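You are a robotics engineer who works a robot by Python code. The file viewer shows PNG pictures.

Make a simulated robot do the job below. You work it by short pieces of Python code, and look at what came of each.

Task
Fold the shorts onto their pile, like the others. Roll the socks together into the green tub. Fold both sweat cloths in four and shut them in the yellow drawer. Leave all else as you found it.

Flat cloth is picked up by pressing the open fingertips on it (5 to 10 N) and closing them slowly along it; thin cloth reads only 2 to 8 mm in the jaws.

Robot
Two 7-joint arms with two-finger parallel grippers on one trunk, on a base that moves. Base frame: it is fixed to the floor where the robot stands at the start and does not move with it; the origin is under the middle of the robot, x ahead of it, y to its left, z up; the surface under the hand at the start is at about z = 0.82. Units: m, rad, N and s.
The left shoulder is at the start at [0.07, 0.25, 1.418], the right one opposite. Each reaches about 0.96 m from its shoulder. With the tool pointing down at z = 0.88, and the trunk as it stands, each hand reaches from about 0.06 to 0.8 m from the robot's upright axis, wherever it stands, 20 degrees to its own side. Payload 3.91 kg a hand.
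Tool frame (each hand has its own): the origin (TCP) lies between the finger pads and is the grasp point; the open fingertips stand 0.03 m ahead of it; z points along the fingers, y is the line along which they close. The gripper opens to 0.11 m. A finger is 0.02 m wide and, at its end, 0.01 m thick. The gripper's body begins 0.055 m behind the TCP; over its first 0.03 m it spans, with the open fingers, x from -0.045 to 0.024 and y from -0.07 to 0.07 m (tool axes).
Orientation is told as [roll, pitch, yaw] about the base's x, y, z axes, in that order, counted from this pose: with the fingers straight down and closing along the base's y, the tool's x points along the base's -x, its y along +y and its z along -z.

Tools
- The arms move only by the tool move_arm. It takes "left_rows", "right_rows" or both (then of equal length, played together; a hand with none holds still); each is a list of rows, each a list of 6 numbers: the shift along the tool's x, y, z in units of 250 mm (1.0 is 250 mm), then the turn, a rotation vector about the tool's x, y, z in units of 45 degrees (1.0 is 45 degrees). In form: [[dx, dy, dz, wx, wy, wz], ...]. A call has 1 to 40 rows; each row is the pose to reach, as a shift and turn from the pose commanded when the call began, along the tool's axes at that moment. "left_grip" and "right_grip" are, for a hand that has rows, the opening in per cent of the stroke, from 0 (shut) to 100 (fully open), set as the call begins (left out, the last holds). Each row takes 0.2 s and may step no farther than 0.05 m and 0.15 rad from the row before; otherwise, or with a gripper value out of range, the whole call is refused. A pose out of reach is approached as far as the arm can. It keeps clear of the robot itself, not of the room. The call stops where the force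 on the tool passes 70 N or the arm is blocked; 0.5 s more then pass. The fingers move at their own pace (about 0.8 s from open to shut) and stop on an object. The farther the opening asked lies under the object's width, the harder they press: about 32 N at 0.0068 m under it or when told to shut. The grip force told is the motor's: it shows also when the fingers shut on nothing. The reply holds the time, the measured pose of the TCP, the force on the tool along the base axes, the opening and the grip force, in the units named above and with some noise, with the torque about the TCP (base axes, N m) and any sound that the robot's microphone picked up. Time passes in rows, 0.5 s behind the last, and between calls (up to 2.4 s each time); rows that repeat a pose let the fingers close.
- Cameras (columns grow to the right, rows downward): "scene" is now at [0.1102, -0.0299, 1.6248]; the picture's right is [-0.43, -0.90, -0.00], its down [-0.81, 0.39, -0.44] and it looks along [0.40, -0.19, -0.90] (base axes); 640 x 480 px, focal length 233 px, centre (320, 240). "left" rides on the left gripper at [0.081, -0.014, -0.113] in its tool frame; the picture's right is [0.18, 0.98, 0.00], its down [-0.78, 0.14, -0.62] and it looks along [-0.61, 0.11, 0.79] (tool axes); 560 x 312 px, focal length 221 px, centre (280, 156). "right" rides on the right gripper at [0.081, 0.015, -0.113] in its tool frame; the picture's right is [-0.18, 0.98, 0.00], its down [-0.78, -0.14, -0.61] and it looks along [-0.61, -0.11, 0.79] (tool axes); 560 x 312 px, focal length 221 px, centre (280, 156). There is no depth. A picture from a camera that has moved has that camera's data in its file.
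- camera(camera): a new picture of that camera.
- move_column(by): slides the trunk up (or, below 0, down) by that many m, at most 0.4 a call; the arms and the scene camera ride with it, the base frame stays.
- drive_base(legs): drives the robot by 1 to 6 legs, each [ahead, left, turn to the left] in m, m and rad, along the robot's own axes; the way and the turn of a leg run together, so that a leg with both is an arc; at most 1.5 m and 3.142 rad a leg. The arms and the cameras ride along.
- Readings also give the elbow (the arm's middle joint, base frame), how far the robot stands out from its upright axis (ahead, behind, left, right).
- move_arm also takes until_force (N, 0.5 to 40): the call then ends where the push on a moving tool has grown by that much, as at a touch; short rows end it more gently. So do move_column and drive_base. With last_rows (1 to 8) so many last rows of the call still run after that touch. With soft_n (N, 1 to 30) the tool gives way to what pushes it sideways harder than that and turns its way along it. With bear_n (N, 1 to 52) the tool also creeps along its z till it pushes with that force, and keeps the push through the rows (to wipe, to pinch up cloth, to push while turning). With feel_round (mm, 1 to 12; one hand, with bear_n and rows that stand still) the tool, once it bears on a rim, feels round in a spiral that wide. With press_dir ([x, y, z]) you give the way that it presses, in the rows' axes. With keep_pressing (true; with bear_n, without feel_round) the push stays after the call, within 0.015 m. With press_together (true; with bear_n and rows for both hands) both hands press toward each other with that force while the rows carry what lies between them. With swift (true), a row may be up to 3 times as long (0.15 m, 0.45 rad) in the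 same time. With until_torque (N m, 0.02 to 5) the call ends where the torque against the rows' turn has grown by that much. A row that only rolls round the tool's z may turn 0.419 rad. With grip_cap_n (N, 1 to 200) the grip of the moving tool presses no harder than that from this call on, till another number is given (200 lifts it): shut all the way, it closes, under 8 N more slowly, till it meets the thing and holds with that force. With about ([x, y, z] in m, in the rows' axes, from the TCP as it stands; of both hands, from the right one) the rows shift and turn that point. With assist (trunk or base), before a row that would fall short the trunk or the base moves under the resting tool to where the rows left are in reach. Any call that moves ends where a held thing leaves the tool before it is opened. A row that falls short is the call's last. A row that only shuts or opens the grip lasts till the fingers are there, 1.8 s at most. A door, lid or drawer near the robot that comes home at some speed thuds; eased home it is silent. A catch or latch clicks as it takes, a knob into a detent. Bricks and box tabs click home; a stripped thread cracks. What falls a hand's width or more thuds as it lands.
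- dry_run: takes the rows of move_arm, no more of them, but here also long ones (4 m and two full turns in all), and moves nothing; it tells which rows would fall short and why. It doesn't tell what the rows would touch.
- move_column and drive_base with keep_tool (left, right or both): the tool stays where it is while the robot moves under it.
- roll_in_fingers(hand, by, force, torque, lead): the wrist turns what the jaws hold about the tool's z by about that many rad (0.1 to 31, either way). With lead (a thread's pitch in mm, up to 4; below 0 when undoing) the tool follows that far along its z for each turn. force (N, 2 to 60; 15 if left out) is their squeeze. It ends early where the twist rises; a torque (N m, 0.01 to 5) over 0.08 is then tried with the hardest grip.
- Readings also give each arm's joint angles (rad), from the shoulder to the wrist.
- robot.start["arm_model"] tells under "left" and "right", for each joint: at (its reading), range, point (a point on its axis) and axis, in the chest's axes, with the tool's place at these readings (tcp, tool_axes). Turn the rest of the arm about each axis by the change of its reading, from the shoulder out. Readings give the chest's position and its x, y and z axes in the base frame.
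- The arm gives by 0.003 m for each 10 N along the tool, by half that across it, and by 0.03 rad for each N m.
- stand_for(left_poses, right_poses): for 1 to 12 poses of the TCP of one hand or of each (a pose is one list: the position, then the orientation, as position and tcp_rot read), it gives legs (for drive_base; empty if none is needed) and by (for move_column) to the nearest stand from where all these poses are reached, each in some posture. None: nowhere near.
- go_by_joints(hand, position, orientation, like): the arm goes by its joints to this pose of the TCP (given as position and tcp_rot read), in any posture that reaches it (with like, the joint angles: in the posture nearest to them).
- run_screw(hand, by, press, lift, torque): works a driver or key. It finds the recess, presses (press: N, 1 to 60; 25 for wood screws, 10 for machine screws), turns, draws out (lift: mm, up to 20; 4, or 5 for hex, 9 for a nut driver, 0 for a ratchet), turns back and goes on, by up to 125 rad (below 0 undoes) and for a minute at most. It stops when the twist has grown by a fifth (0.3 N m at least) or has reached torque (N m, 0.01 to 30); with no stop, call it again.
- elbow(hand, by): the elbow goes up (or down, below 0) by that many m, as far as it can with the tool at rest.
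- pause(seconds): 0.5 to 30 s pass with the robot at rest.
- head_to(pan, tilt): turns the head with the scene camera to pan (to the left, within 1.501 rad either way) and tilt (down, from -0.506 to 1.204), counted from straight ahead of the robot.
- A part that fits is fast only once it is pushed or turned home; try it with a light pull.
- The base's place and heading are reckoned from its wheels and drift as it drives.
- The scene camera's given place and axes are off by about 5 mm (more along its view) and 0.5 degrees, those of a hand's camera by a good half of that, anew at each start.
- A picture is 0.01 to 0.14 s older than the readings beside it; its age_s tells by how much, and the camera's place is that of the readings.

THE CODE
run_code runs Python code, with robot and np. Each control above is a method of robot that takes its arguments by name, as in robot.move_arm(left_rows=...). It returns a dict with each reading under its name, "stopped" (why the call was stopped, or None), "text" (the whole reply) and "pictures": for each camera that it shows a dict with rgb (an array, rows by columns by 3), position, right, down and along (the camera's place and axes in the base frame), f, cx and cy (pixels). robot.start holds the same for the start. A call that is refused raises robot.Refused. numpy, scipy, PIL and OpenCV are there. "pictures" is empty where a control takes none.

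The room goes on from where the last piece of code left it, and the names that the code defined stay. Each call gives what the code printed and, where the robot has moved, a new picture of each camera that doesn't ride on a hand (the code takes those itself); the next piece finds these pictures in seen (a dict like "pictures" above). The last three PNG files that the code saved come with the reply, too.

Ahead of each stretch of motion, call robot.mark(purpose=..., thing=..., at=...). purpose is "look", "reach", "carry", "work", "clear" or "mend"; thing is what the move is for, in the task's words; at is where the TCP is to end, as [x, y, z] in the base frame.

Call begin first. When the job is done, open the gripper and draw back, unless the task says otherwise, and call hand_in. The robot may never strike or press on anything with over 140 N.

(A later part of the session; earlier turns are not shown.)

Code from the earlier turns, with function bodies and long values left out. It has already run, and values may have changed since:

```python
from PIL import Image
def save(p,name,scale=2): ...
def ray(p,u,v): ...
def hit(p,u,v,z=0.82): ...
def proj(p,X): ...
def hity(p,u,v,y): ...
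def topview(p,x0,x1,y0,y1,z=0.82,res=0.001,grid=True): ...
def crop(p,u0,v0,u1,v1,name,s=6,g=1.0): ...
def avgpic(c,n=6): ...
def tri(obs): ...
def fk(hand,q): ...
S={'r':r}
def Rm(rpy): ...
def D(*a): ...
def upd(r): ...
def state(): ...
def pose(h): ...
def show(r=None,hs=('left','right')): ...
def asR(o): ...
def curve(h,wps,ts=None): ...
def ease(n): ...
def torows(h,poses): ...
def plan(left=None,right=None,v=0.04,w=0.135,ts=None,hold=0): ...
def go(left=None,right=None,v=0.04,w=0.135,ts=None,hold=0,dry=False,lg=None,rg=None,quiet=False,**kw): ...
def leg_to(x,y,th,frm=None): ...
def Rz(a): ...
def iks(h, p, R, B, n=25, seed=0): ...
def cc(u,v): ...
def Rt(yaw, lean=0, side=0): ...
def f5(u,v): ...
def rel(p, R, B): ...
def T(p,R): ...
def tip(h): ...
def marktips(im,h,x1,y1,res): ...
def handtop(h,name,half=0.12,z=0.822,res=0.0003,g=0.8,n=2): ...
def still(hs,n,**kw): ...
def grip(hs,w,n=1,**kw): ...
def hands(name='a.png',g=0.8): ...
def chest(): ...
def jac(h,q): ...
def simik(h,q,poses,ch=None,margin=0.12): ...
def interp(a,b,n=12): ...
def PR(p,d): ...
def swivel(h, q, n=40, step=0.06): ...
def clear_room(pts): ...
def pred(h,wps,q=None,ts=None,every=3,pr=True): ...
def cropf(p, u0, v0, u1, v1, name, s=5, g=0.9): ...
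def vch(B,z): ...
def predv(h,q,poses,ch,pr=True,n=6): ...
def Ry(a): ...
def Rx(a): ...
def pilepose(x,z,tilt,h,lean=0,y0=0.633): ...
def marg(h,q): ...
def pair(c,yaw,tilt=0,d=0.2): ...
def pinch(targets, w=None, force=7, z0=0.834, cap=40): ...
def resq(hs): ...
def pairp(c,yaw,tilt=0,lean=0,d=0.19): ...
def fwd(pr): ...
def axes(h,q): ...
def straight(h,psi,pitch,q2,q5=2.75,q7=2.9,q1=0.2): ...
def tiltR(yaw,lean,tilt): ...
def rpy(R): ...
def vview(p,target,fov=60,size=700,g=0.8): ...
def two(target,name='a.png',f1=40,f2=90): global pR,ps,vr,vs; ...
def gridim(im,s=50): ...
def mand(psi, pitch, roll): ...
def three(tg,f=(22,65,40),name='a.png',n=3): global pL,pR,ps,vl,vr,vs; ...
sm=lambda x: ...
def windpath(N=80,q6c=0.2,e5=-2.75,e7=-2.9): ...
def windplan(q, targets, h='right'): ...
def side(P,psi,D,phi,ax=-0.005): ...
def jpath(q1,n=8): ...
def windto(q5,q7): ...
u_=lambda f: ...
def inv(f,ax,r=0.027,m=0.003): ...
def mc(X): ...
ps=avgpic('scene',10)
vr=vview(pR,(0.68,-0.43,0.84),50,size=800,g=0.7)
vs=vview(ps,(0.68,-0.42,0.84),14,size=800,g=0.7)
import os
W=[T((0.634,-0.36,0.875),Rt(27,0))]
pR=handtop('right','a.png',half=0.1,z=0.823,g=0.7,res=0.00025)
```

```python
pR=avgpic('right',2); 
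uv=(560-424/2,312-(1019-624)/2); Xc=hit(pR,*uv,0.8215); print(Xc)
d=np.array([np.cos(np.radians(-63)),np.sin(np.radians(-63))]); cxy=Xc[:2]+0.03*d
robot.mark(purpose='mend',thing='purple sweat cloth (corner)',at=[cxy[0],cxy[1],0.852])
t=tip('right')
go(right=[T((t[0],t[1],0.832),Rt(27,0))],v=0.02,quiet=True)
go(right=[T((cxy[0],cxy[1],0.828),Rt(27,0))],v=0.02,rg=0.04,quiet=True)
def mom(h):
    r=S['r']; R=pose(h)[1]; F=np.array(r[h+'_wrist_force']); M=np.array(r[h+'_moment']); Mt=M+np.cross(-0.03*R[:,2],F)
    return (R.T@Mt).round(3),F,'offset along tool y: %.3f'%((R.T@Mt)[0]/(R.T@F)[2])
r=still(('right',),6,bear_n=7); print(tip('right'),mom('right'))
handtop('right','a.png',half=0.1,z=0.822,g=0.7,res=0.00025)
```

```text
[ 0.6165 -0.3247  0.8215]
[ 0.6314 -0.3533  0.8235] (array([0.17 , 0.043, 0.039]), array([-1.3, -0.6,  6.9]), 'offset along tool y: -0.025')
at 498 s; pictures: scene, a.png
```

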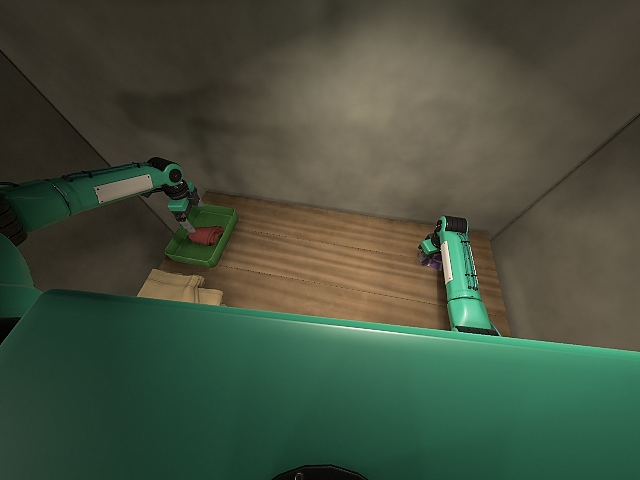

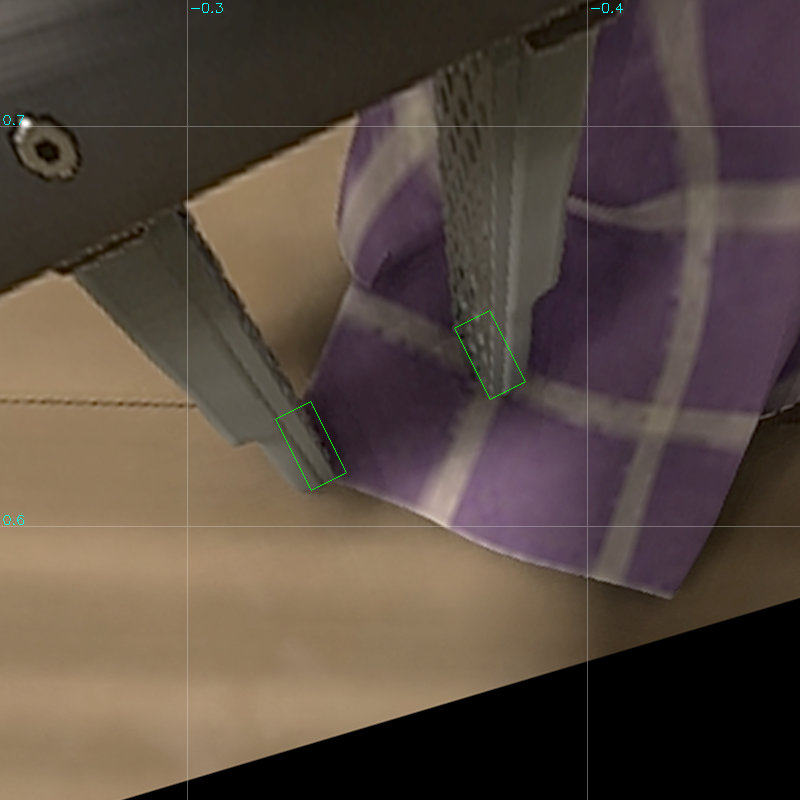

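```python
t=tip('right')
go(right=[T((t[0]-0.003,t[1],0.834),Rt(15,0)),T((0.621,-0.359,0.833),Rt(-18,0)),T((0.621,-0.359,0.827),Rt(-20,0))],v=0.02,rg=0.04,quiet=True)
r=still(('right',),5,bear_n=7); print(tip('right'),mom('right'))
handtop('right','a.png',half=0.1,z=0.822,g=0.7,res=0.00025)
```

```text
[ 0.6213 -0.358   0.8225] (array([ 0.238, -0.092,  0.06 ]), array([-1.5,  0.5,  7.4]), 'offset along tool y: -0.032')
at 501 s; pictures: scene, a.png
```

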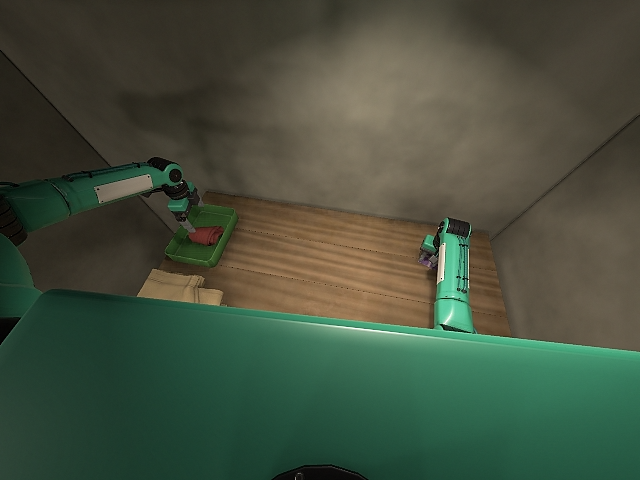

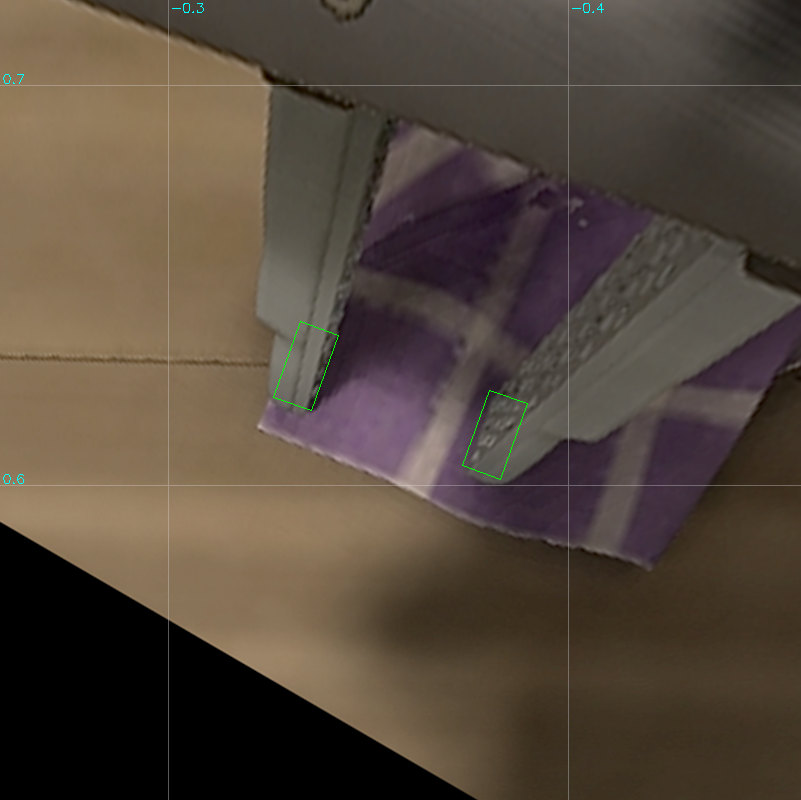

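```python
def rock(h,deg,force=7,n=4):
    r=upd(robot.move_arm(**{h+'_rows':[[0,0,0,deg/45,0,0]]*n},bear_n=force,about=[0,0,0.03])); print(tip(h).round(4),np.degrees(r[h+'_tcp_rot']).round(1),mom(h)); return r
r=rock('right',1.5)
```

```text
[ 0.6207 -0.3578  0.8224] [ -1.1   0.2 -20.2] (array([ 0.108, -0.035,  0.041]), array([-0.5, -0.1,  5.2]), 'offset along tool y: -0.021')
at 502 s; pictures: scene
```

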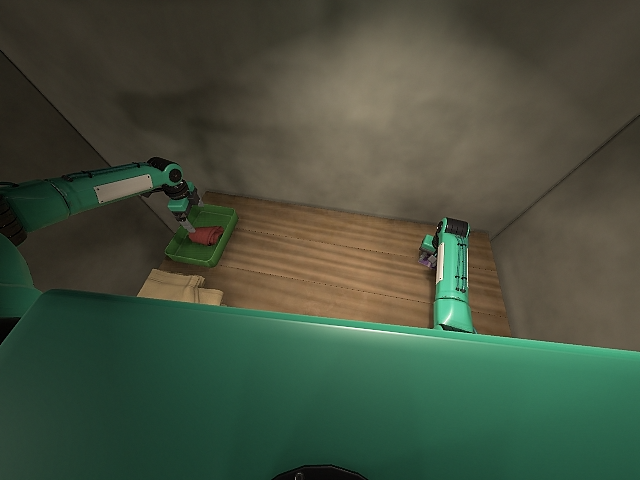

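```python
r=rock('right',2.0,force=8,n=5)
pR=avgpic('right',3); vr=vview(pR,(0.62,-0.358,0.825),40,size=800,g=0.6); Image.fromarray(vr['rgb']).save('a.png')
```

```text
[ 0.6216 -0.3577  0.8231] [ -2.9   0.2 -19.9] (array([-0.245,  0.031, -0.004]), array([-1.3, -1. ,  8. ]), 'offset along tool y: 0.031')
at 503 s; pictures: scene, a.png
```

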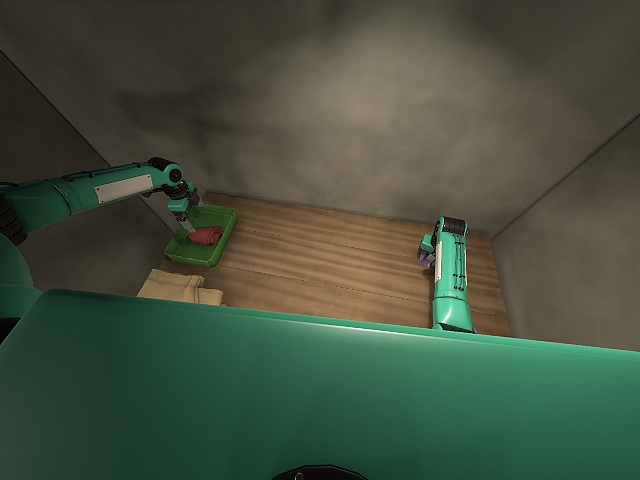

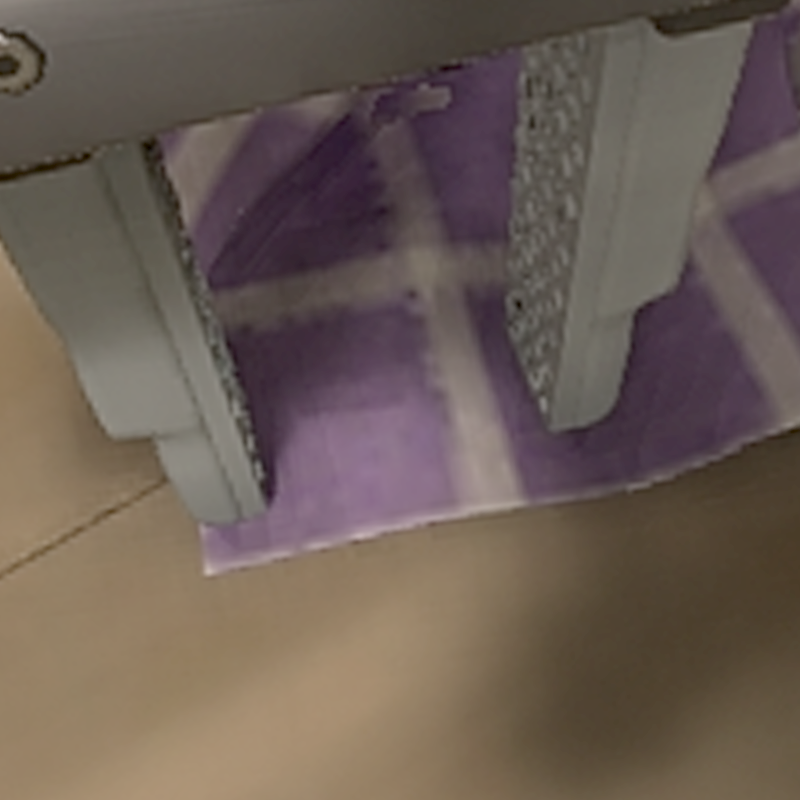

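```python
r=rock('right',-1.0,force=9,n=4)
```

```text
[ 0.6208 -0.3575  0.822 ] [ -1.9   0.1 -20. ] (array([-0.207,  0.021, -0.011]), array([ 0.1, -0.1,  9.4]), 'offset along tool y: 0.022')
at 504 s; pictures: scene
```

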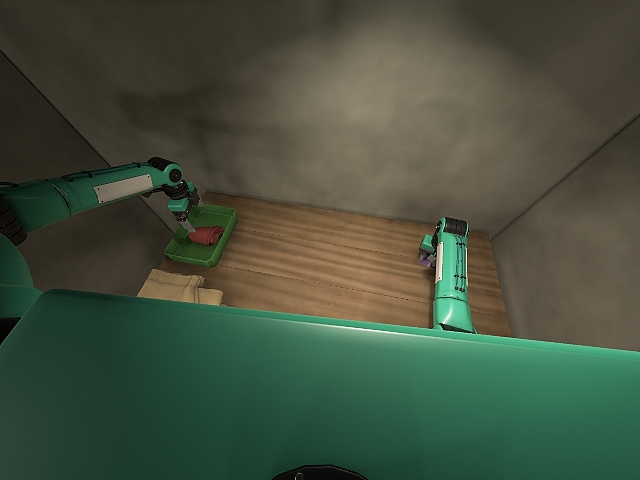

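```python
r=upd(robot.move_arm(right_rows=[[0,0,0,-0.3/45,0,0]]*7,bear_n=9,about=[0,0,0.03],right_grip=0,grip_cap_n=40)); show(r,('right',))
resq(('right',)); hands('h.png',g=0.7)
```

```text
t 506.0 stopped None base [0.0169, -0.0227, 0.055] chest z 1.4355 out [0.666, 0.29, 0.658, 0.43]
  right [0.6214, -0.3569, 0.8518] [ -1.9  -0.1 -20.2] F [0.3, -0.8, 6.8] w 0.0031 gf 4.6 elb [0.2512, -0.2964, 1.0623] q [0.33, 0.098, 0.178, 1.223, 0.003, -1.566, 0.208]
  ["right joints allow a turn about the tool's z of: [2.269, -3.84]", 'stops so far: 5']
at 506 s; pictures: scene, h.png
```

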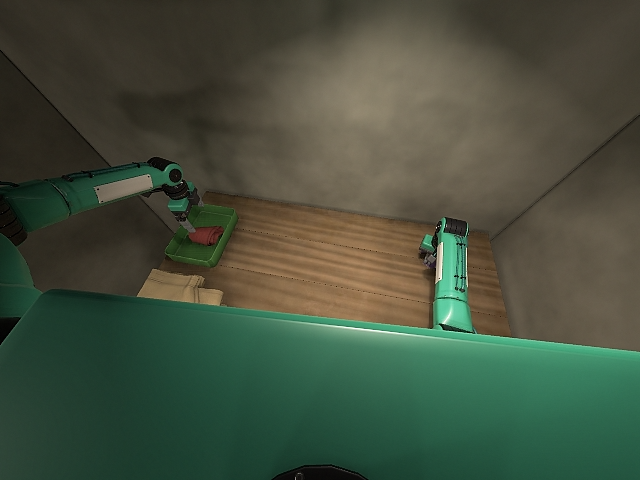

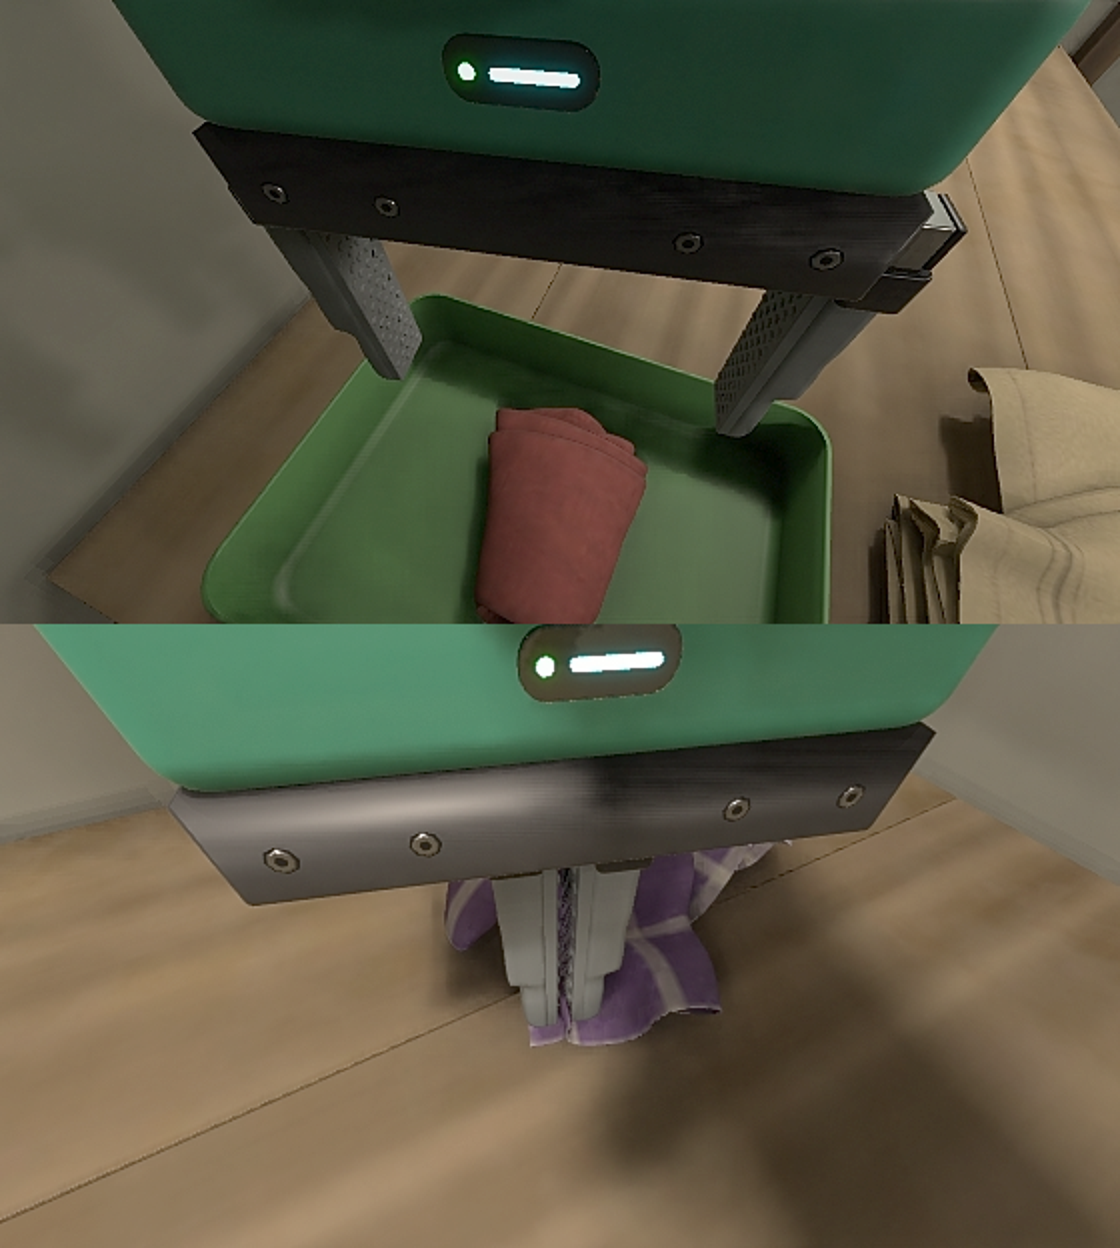

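```python
r=upd(robot.pause(seconds=0.5)); show(r,('right',))
if r['right_finger_force']<25:
    r=grip(('right',),0,n=1,grip_cap_n=200); show(r,('right',))
robot.mark(purpose='carry',thing='purple sweat cloth (lift and spread)',at=[0.55,-0.14,1.28])
go(right=[T((0.625,-0.35,0.88),Rt(-10,3)),T((0.62,-0.33,0.95),Rt(10,8))],v=0.03)
hands('h.png',g=0.7)
```

```text
t 506.6 stopped None base [0.0169, -0.0227, 0.055] chest z 1.4355 out [0.666, 0.29, 0.658, 0.43]
  right [0.6214, -0.3569, 0.8518] [ -1.9   0.  -20.2] F [-0.1, 0.8, 7.9] w 0.0031 gf 4.4 elb [0.2512, -0.2964, 1.0623] q [0.33, 0.098, 0.178, 1.223, 0.005, -1.567, 0.208]
  ['stops so far: 5']
t 506.9 stopped None base [0.0169, -0.0227, 0.055] chest z 1.4355 out [0.666, 0.29, 0.658, 0.43]
  right [0.6214, -0.3569, 0.8518] [ -1.9   0.  -20.2] F [-0.3, 0.4, 7.6] w 0.0031 gf 4.5 elb [0.2512, -0.2964, 1.0623] q [0.33, 0.098, 0.178, 1.223, 0.005, -1.567, 0.208]
  ["right joints allow a turn about the tool's z of: [2.269, -3.84]", 'stops so far: 5']
t 508.8 stopped None base [0.0169, -0.0227, 0.055] chest z 1.4352 out [0.667, 0.29, 0.658, 0.406]
  right [0.6159, -0.3329, 0.9751] [ 0.1 -7.7 10.1] F [0.6, 0.2, -0.6] w 0.0023 gf 31.7 elb [0.2328, -0.3324, 1.0588] q [0.267, 0.18, 0.075, 1.632, 0.19, -1.777, -0.183]
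  ["right joints allow a turn about the tool's z of: [1.571, -3.491]", 'stops so far: 5']
at 509 s; pictures: scene, h.png
```

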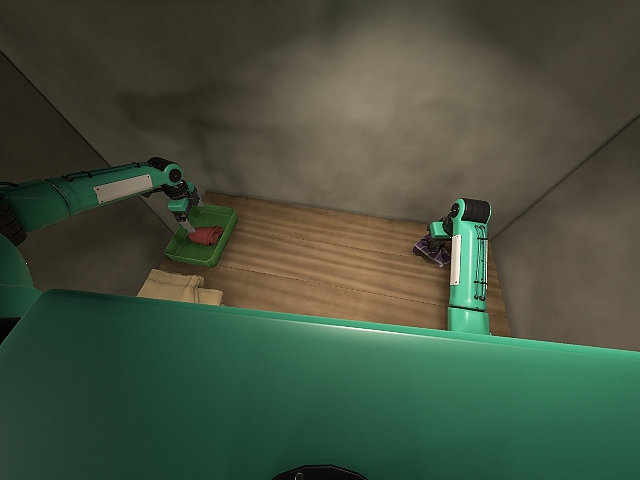

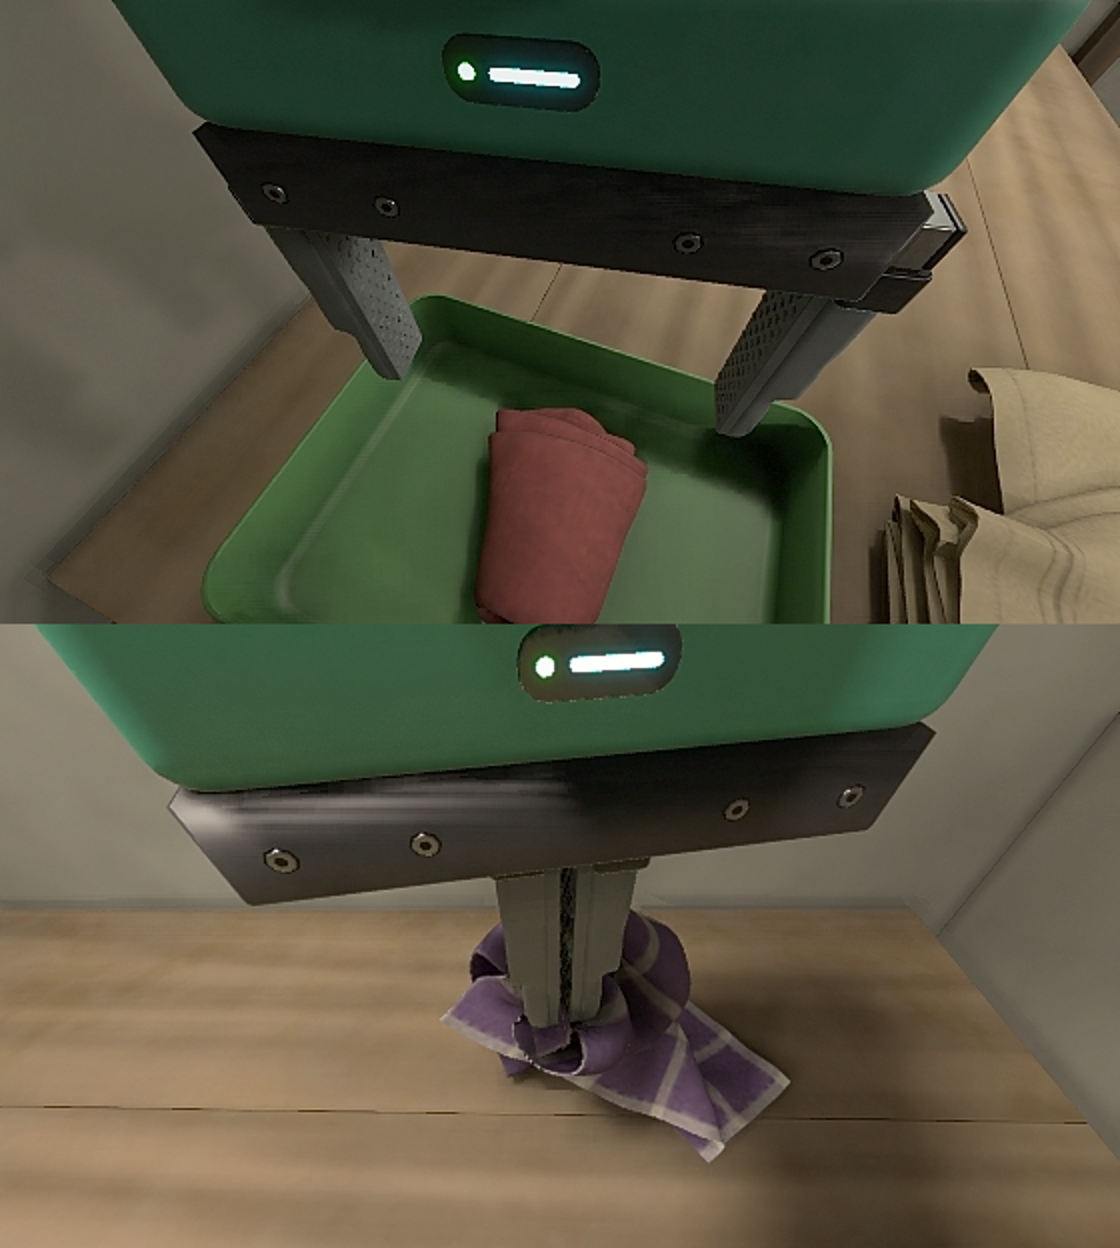

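```python
WR=[T((0.61,-0.30,1.06),Rt(30,15)),T((0.58,-0.2,1.19),Rt(60,28)),T((0.57,-0.10,1.25),Rt(80,38))]
WL=[T((0.57,0.40,1.0),Rt(-75,15)),T((0.57,0.2,1.03),Rt(-70,45)),T((0.57,0.10,1.03),Rt(-65,62))]
pred('right',WR,every=3); pred('left',WL,every=3); go(left=WL,right=WR,dry=True)
```

```text
right [ 0.614 -0.33   0.994] q [ 0.27  0.19  0.07  1.66  0.22 -1.8  -0.22] elb [ 0.24 -0.33  1.06] gap 0.222 err 0.000 0.000
   right [ 0.602 -0.301  1.096] q [ 0.32  0.33 -0.02  1.89  0.49 -1.92 -0.3 ] elb [ 0.25 -0.38  1.08] gap 0.173 err 0.000 0.000
   right [ 0.582 -0.25   1.177] q [ 0.42  0.5  -0.16  2.04  0.88 -1.89 -0.26] elb [ 0.28 -0.44  1.12] gap 0.112 err 0.000 0.000
   right [ 0.57  -0.182  1.24 ] q [ 0.55  0.47 -0.23  2.07  1.09 -1.89 -0.34] elb [ 0.32 -0.43  1.14] gap 0.128 err 0.000 0.000
   right [ 0.567 -0.118  1.274] q [ 0.64  0.36 -0.28  2.03  1.19 -1.88 -0.43] elb [ 0.35 -0.39  1.15] gap 0.169 err 0.000 0.000
   left [0.583 0.51  0.998] q [ 1.18  1.06 -1.65  1.35  1.5  -1.11 -1.13] elb [0.26 0.59 1.35] gap 1.096 err 0.000 0.000
   left [0.568 0.398 1.031] q [ 1.16  1.1  -1.59  1.6   1.6  -1.   -0.93] elb [0.24 0.59 1.35] gap 1.030 err 0.000 0.000
   left [0.564 0.281 1.048] q [ 1.07  1.06 -1.53  1.74  1.72 -0.75 -0.84] elb [0.25 0.59 1.33] gap 0.964 err 0.000 0.000
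   left [0.561 0.167 1.049] q [ 0.93  0.95 -1.48  1.81  1.77 -0.41 -0.82] elb [0.26 0.56 1.29] gap 0.889 err 0.000 0.000
   left [0.559 0.124 1.044] q [ 0.85  0.88 -1.45  1.8   1.79 -0.26 -0.87] elb [0.26 0.54 1.26] gap 0.856 err 0.000 0.000
13 rows: every row is in reach
at 509 s; pictures: scene
```

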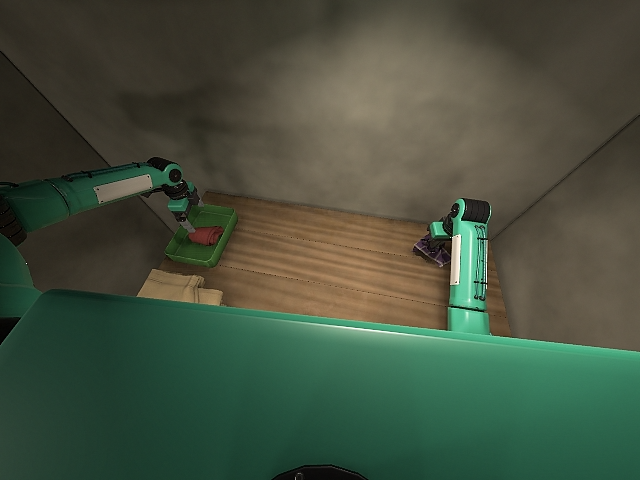

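```python
go(left=WL,right=WR,v=0.035,lg=0.06)
robot.pause(seconds=0.6)
three((0.57,-0.09,1.05),f=(45,80,80)); hands('h.png',g=0.7)
```

```text
t 514.1 stopped None base [0.0169, -0.0227, 0.055] chest z 1.4342 out [0.596, 0.29, 0.627, 0.523]
  left [0.5602, 0.1267, 1.0437] [ -0.2 -62.2 -64.6] F [-0.2, 0.2, -0.7] w 0.0641 gf 1.7 elb [0.2624, 0.545, 1.259] q [0.843, 0.897, -1.45, 1.81, 1.838, -0.251, -0.911]
  right [0.564, -0.1186, 1.274] [  0.2 -38.4  80. ] F [-0.4, 0.0, 0.0] w 0.0023 gf 31.9 elb [0.3573, -0.4415, 1.1801] q [0.705, 0.522, -0.429, 2.047, 1.304, -1.709, -0.353]
  ["left joints allow a turn about the tool's z of: [2.094, -4.712]", "right joints allow a turn about the tool's z of: [3.491, -2.618]", 'stops so far: 5']
at 515 s; pictures: scene, a.png, h.png
```

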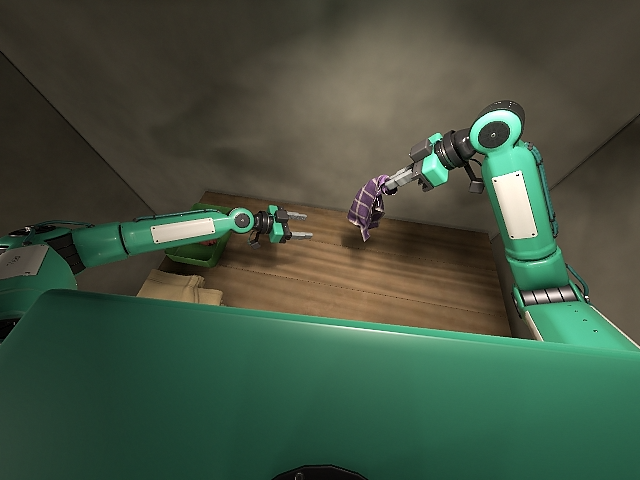

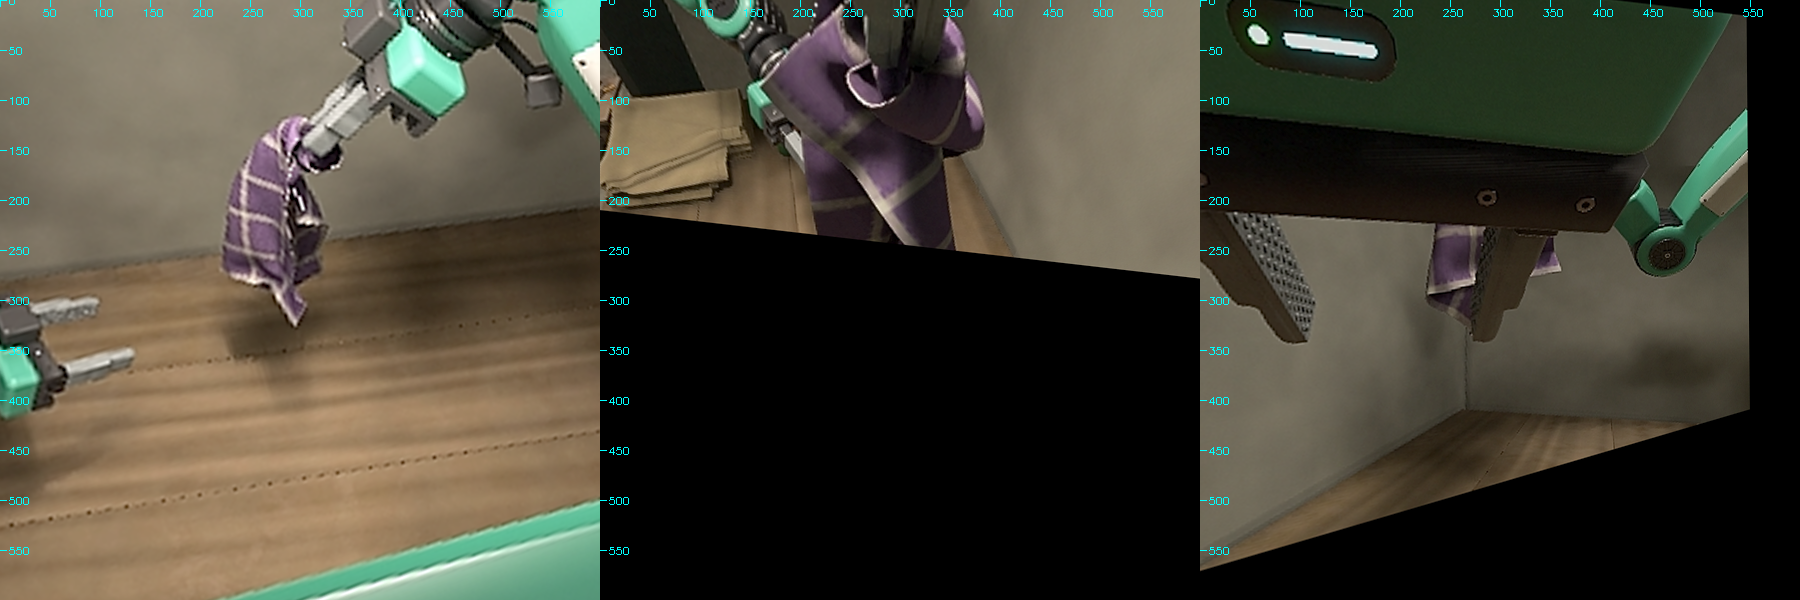

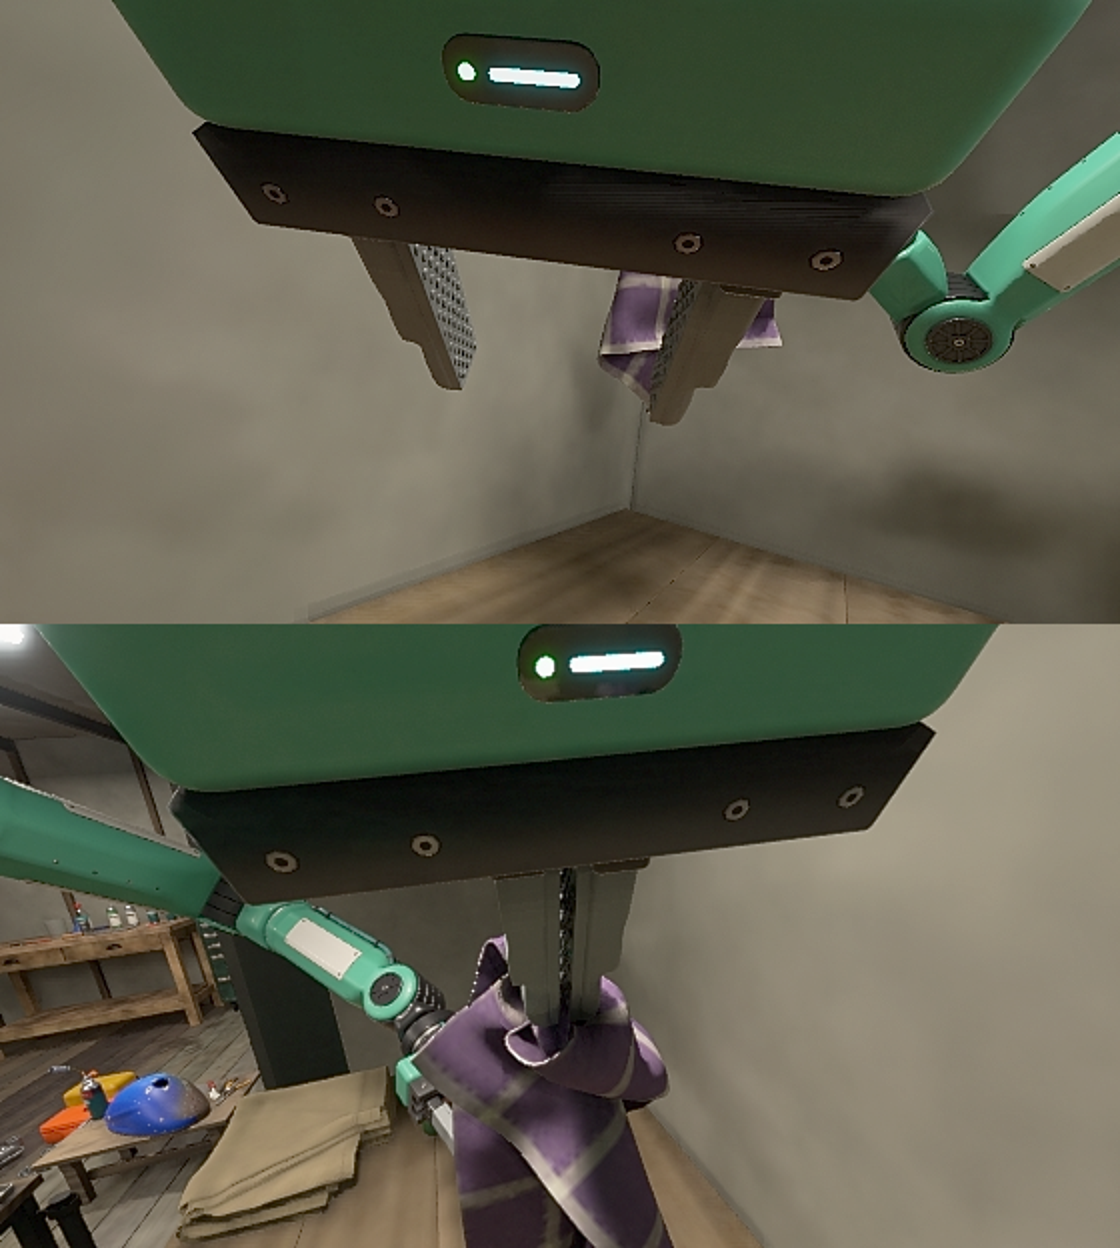

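```python
ps=avgpic('scene',10); pR=avgpic('right',4); pL=avgpic('left',4)
vs=vview(ps,(0.57,-0.085,1.14),20,size=800,g=0.7); vr=vview(pR,(0.57,-0.1,1.22),70,size=800,g=0.6)
Image.fromarray(np.hstack([gridim(vs['rgb']),gridim(vr['rgb'])])).save('a.png')
vl=vview(pL,(0.57,-0.09,1.08),35,size=700,g=0.6); Image.fromarray(gridim(vl['rgb'])).save('b.png')
```

```text
at 515 s; pictures: a.png, b.png
```

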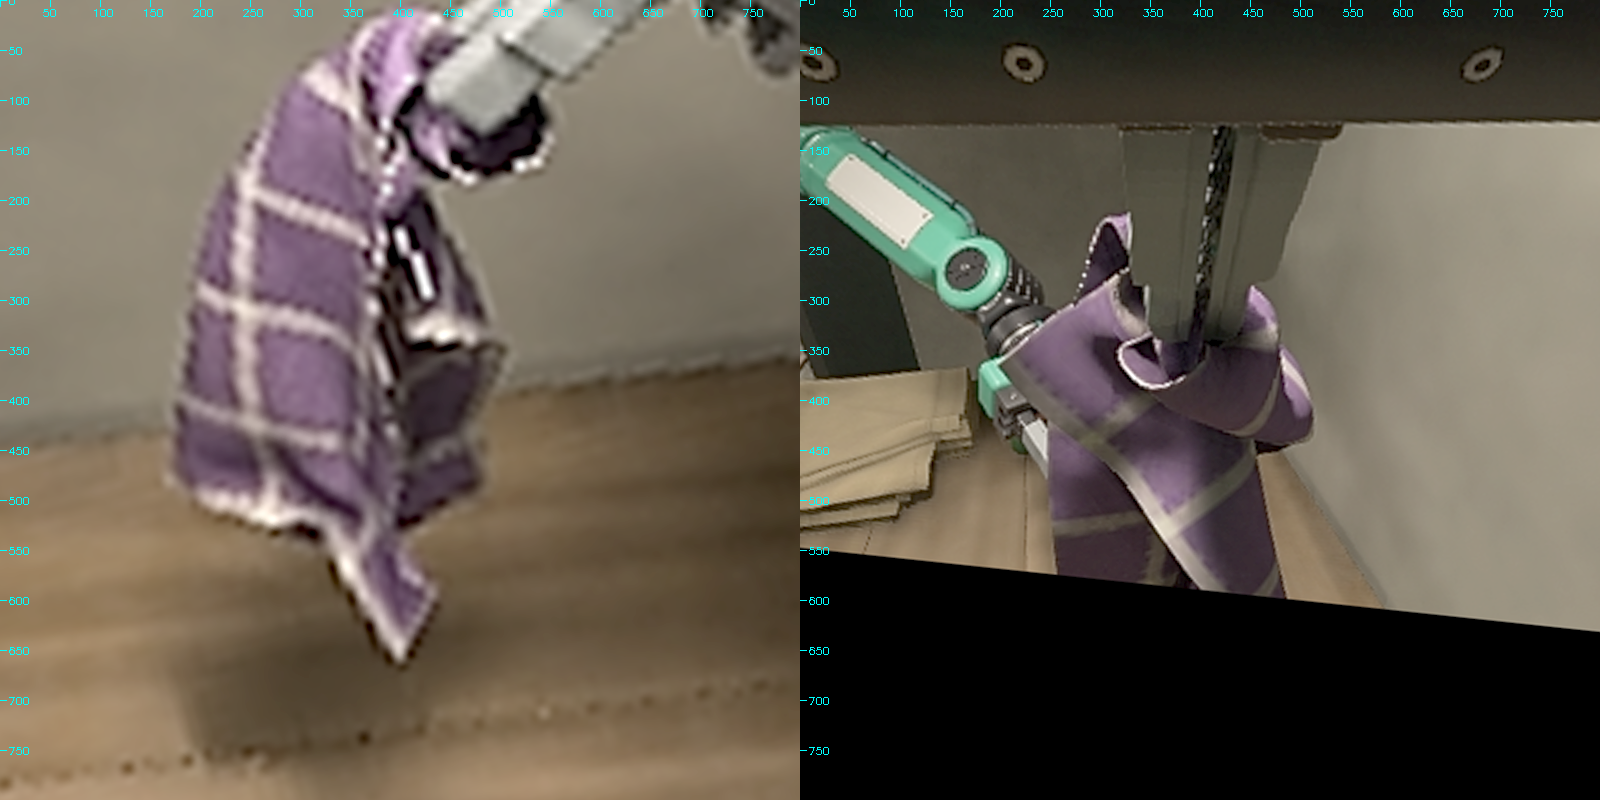

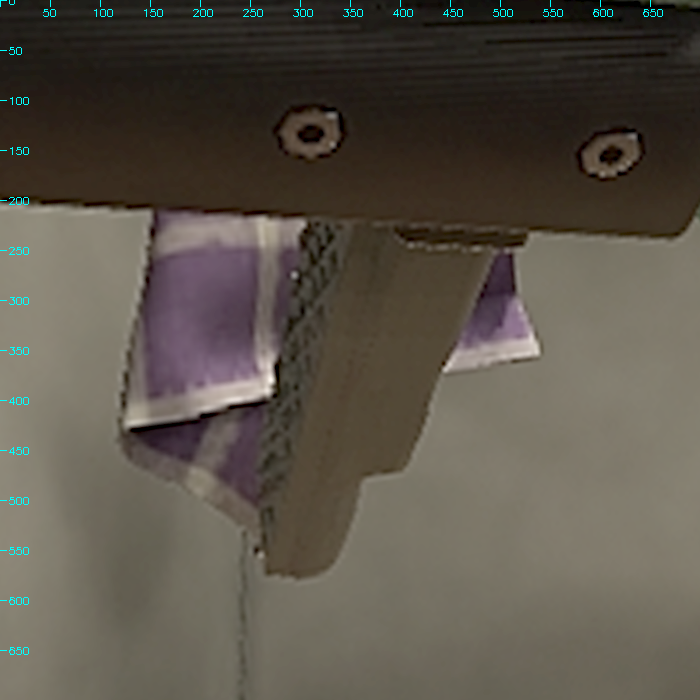

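```python
for name,o in dict(near=[(vs,400,662),(vl,540,352)],nearUp=[(vs,436,595),(vl,514,288)],hemA=[(vs,345,545),(vl,450,365)],leftfold=[(vs,172,482),(vl,125,428)],hemB=[(vs,275,522),(vl,270,398)],low=[(vs,480,488),(vl,258,550)]).items():
    X,e=tri(o); print(name,X.round(3),e)
```

```text
near [ 0.514 -0.076  1.078] [array([ 5.3, 17. ]), array([-15.8,  -9.3])]
nearUp [ 0.522 -0.088  1.1  ] [array([ 5.5, 14.9]), array([-13.1,  -8. ])]
hemA [ 0.547 -0.069  1.08 ] [array([17. , 45.1]), array([-42.1, -28.3])]
leftfold [ 0.616 -0.019  1.053] [array([ 7.1, 11.4]), array([-14.1, -10. ])]
hemB [ 0.586 -0.049  1.063] [array([ 5.6, 10.9]), array([-11.6,  -8. ])]
low [ 0.617 -0.125  1.021] [array([ 7.1, 16. ]), array([-14.6,  -9.8])]
at 515 s; pictures: none, as the robot has not moved
```

```python
WR=[T((0.60,-0.09,1.20),Rt(15,38))]
dirv=np.array([np.cos(np.radians(-45)),np.sin(np.radians(-45)),0])
Cc=np.array([0.599,-0.032,1.028])
WL=[T(Cc-0.06*dirv+[0,0,0.012],Rt(-45,88))]
pred('right',WR,every=4); pred('left',WL,every=3); go(left=WL,right=WR,dry=True)
```

```text
right [ 0.565 -0.117  1.271] q [ 0.69  0.52 -0.43  2.06  1.26 -1.69 -0.3 ] elb [ 0.35 -0.44  1.18] gap 0.113 err 0.000 0.000
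   right [ 0.573 -0.106  1.248] q [ 0.62  0.47 -0.5   2.17  0.83 -1.67  0.18] elb [ 0.34 -0.42  1.15] gap 0.131 err 0.000 0.000
   right [ 0.581 -0.096  1.226] q [ 0.6   0.36 -0.62  2.19  0.4  -1.81  0.59] elb [ 0.34 -0.38  1.13] gap 0.175 err 0.000 0.000
   right [ 0.582 -0.095  1.224] q [ 0.6   0.35 -0.63  2.18  0.36 -1.83  0.63] elb [ 0.34 -0.37  1.13] gap 0.181 err 0.000 0.000
   left [0.558 0.117 1.043] q [ 0.83  0.88 -1.47  1.81  1.81 -0.17 -0.88] elb [0.26 0.54 1.25] gap 0.849 err 0.000 0.000
   left [0.542 0.056 1.042] q [ 0.82  0.76 -1.66  1.83  1.81  0.4  -0.9 ] elb [0.29 0.51 1.22] gap 0.780 err 0.000 0.000
   left [0.535 0.032 1.041] q [ 0.74  0.68 -1.64  1.81  1.76  0.56 -0.91] elb [0.28 0.49 1.19] gap 0.746 err 0.000 0.000
10 rows: every row is in reach
at 515 s; pictures: scene
```

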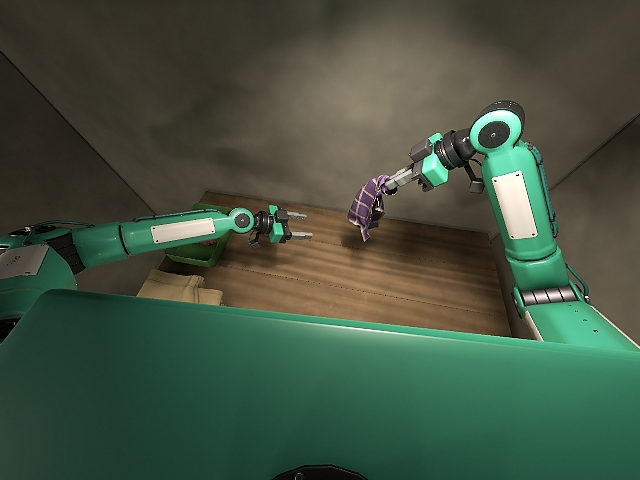

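```python
robot.mark(purpose='reach',thing='purple sweat cloth (free corner)',at=[0.6,-0.035,1.04])
go(left=WL,right=WR,v=0.03,lg=0.045)
robot.pause(seconds=0.5)
three((0.62,-0.05,1.05),f=(25,80,60)); hands('h.png',g=0.7)
```

```text
t 518.8 stopped None base [0.0169, -0.0227, 0.055] chest z 1.4343 out [0.585, 0.29, 0.56, 0.45]
  left [0.5329, 0.033, 1.0398] [  0.5 -87.9 -45.8] F [0.1, -0.5, -0.3] w 0.0472 gf 0.0 elb [0.2632, 0.4857, 1.1838] q [0.667, 0.691, -1.55, 1.817, 1.724, 0.511, -0.922]
  right [0.5836, -0.0951, 1.2251] [ -0.1 -38.1  15.4] F [0.1, -0.7, 0.1] w 0.0023 gf 31.7 elb [0.341, -0.3733, 1.1314] q [0.602, 0.337, -0.628, 2.183, 0.349, -1.836, 0.62]
  ["left joints allow a turn about the tool's z of: [2.094, -5.411]", "right joints allow a turn about the tool's z of: [1.571, -5.061]", 'stops so far: 5']
at 521 s; pictures: scene, a.png, h.png
```

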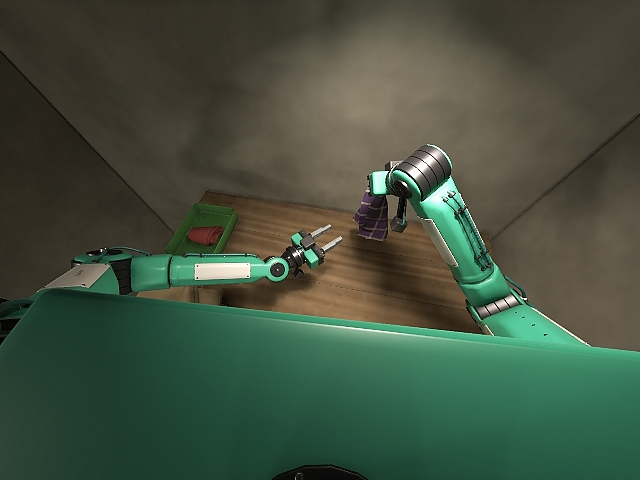

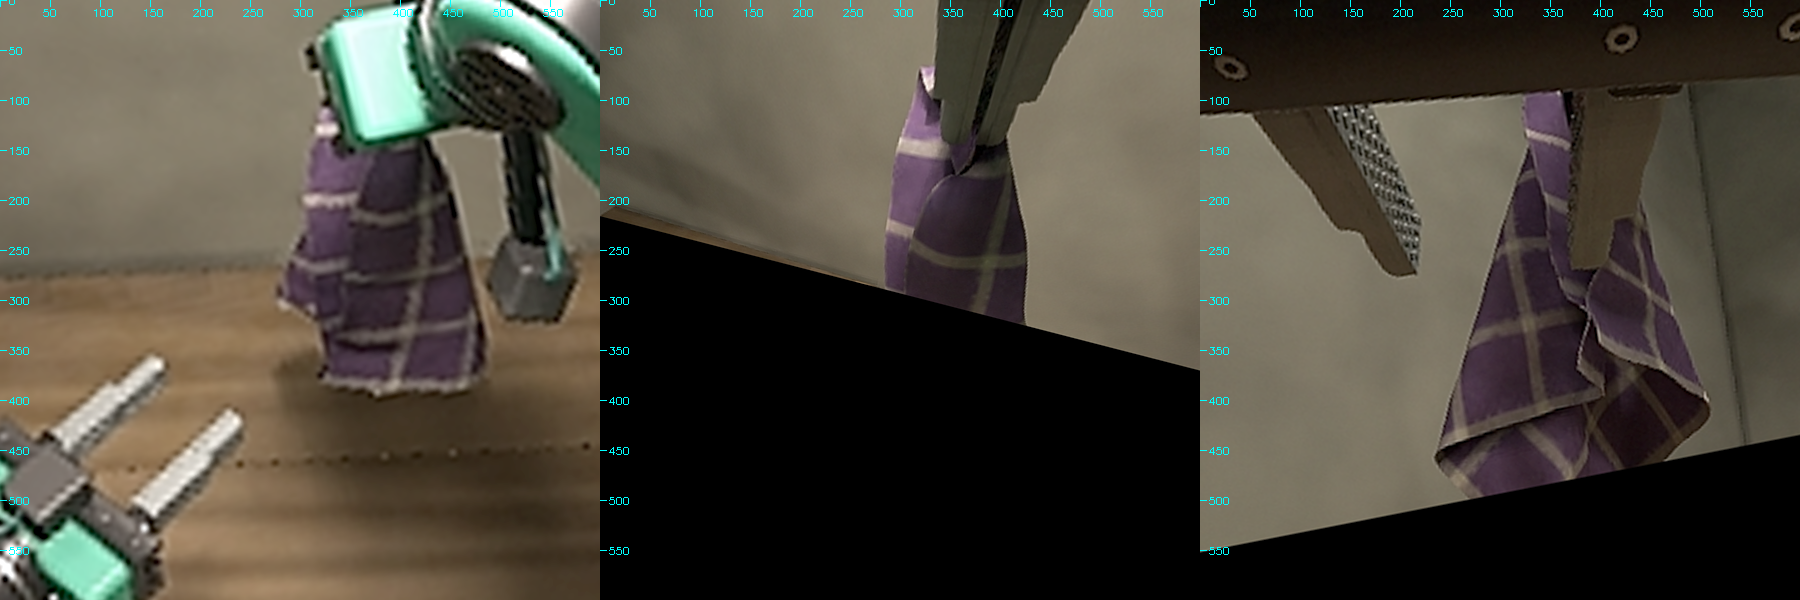

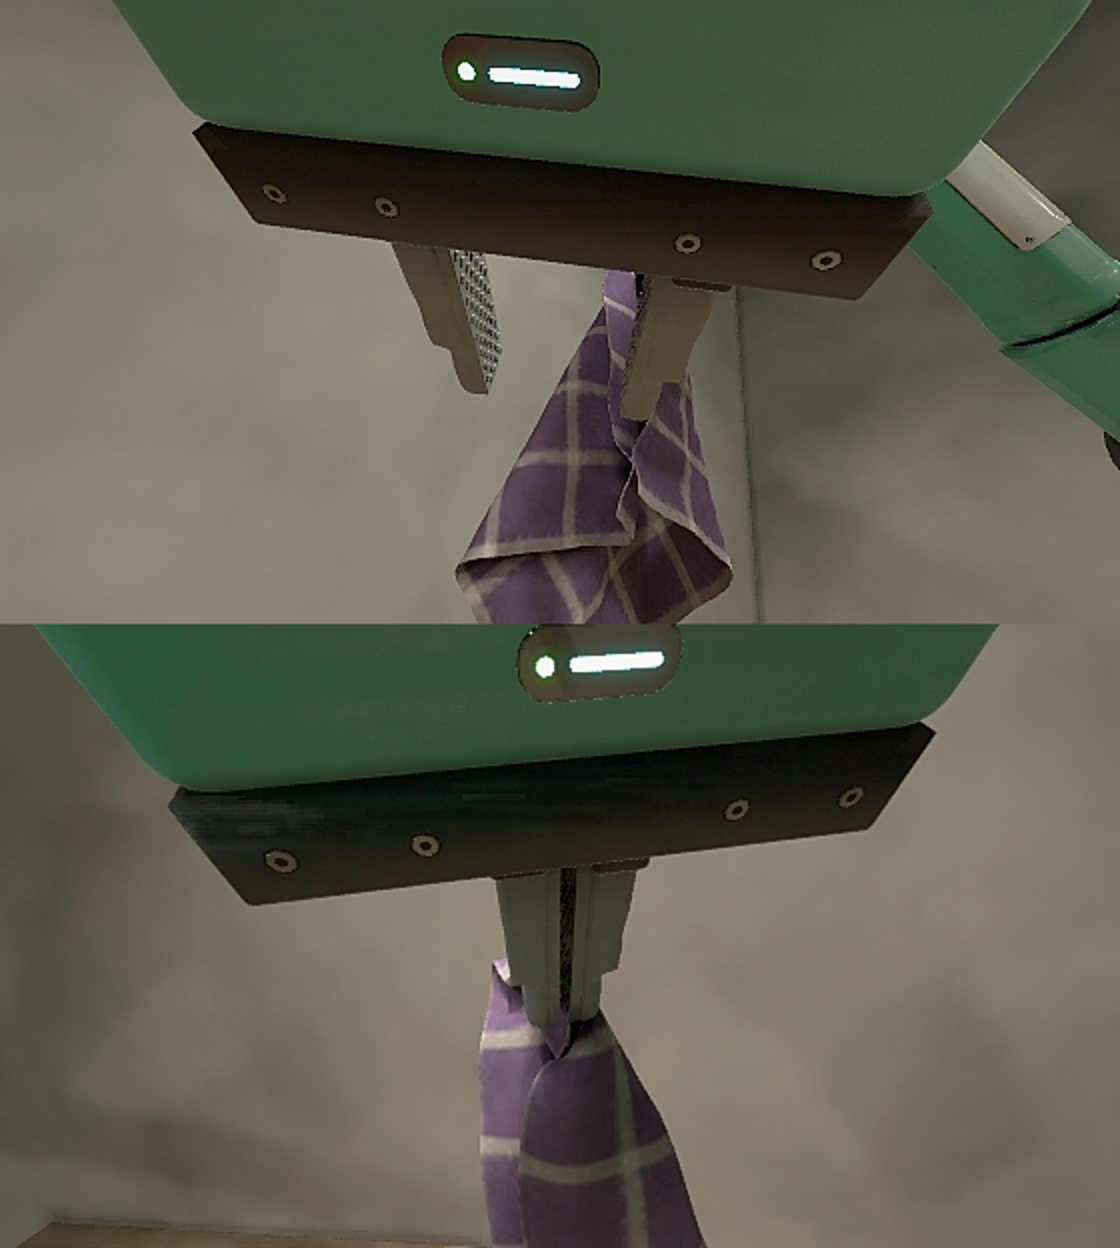

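```python
ps=avgpic('scene',10); pL=avgpic('left',5)
tg=(0.6,-0.08,1.02)
vs=vview(ps,tg,15,size=800,g=0.6); vl=vview(pL,tg,40,size=800,g=0.55)
Image.fromarray(np.hstack([gridim(vs['rgb']),gridim(vl['rgb'])])).save('a.png')
```

```text
at 521 s; pictures: a.png
```

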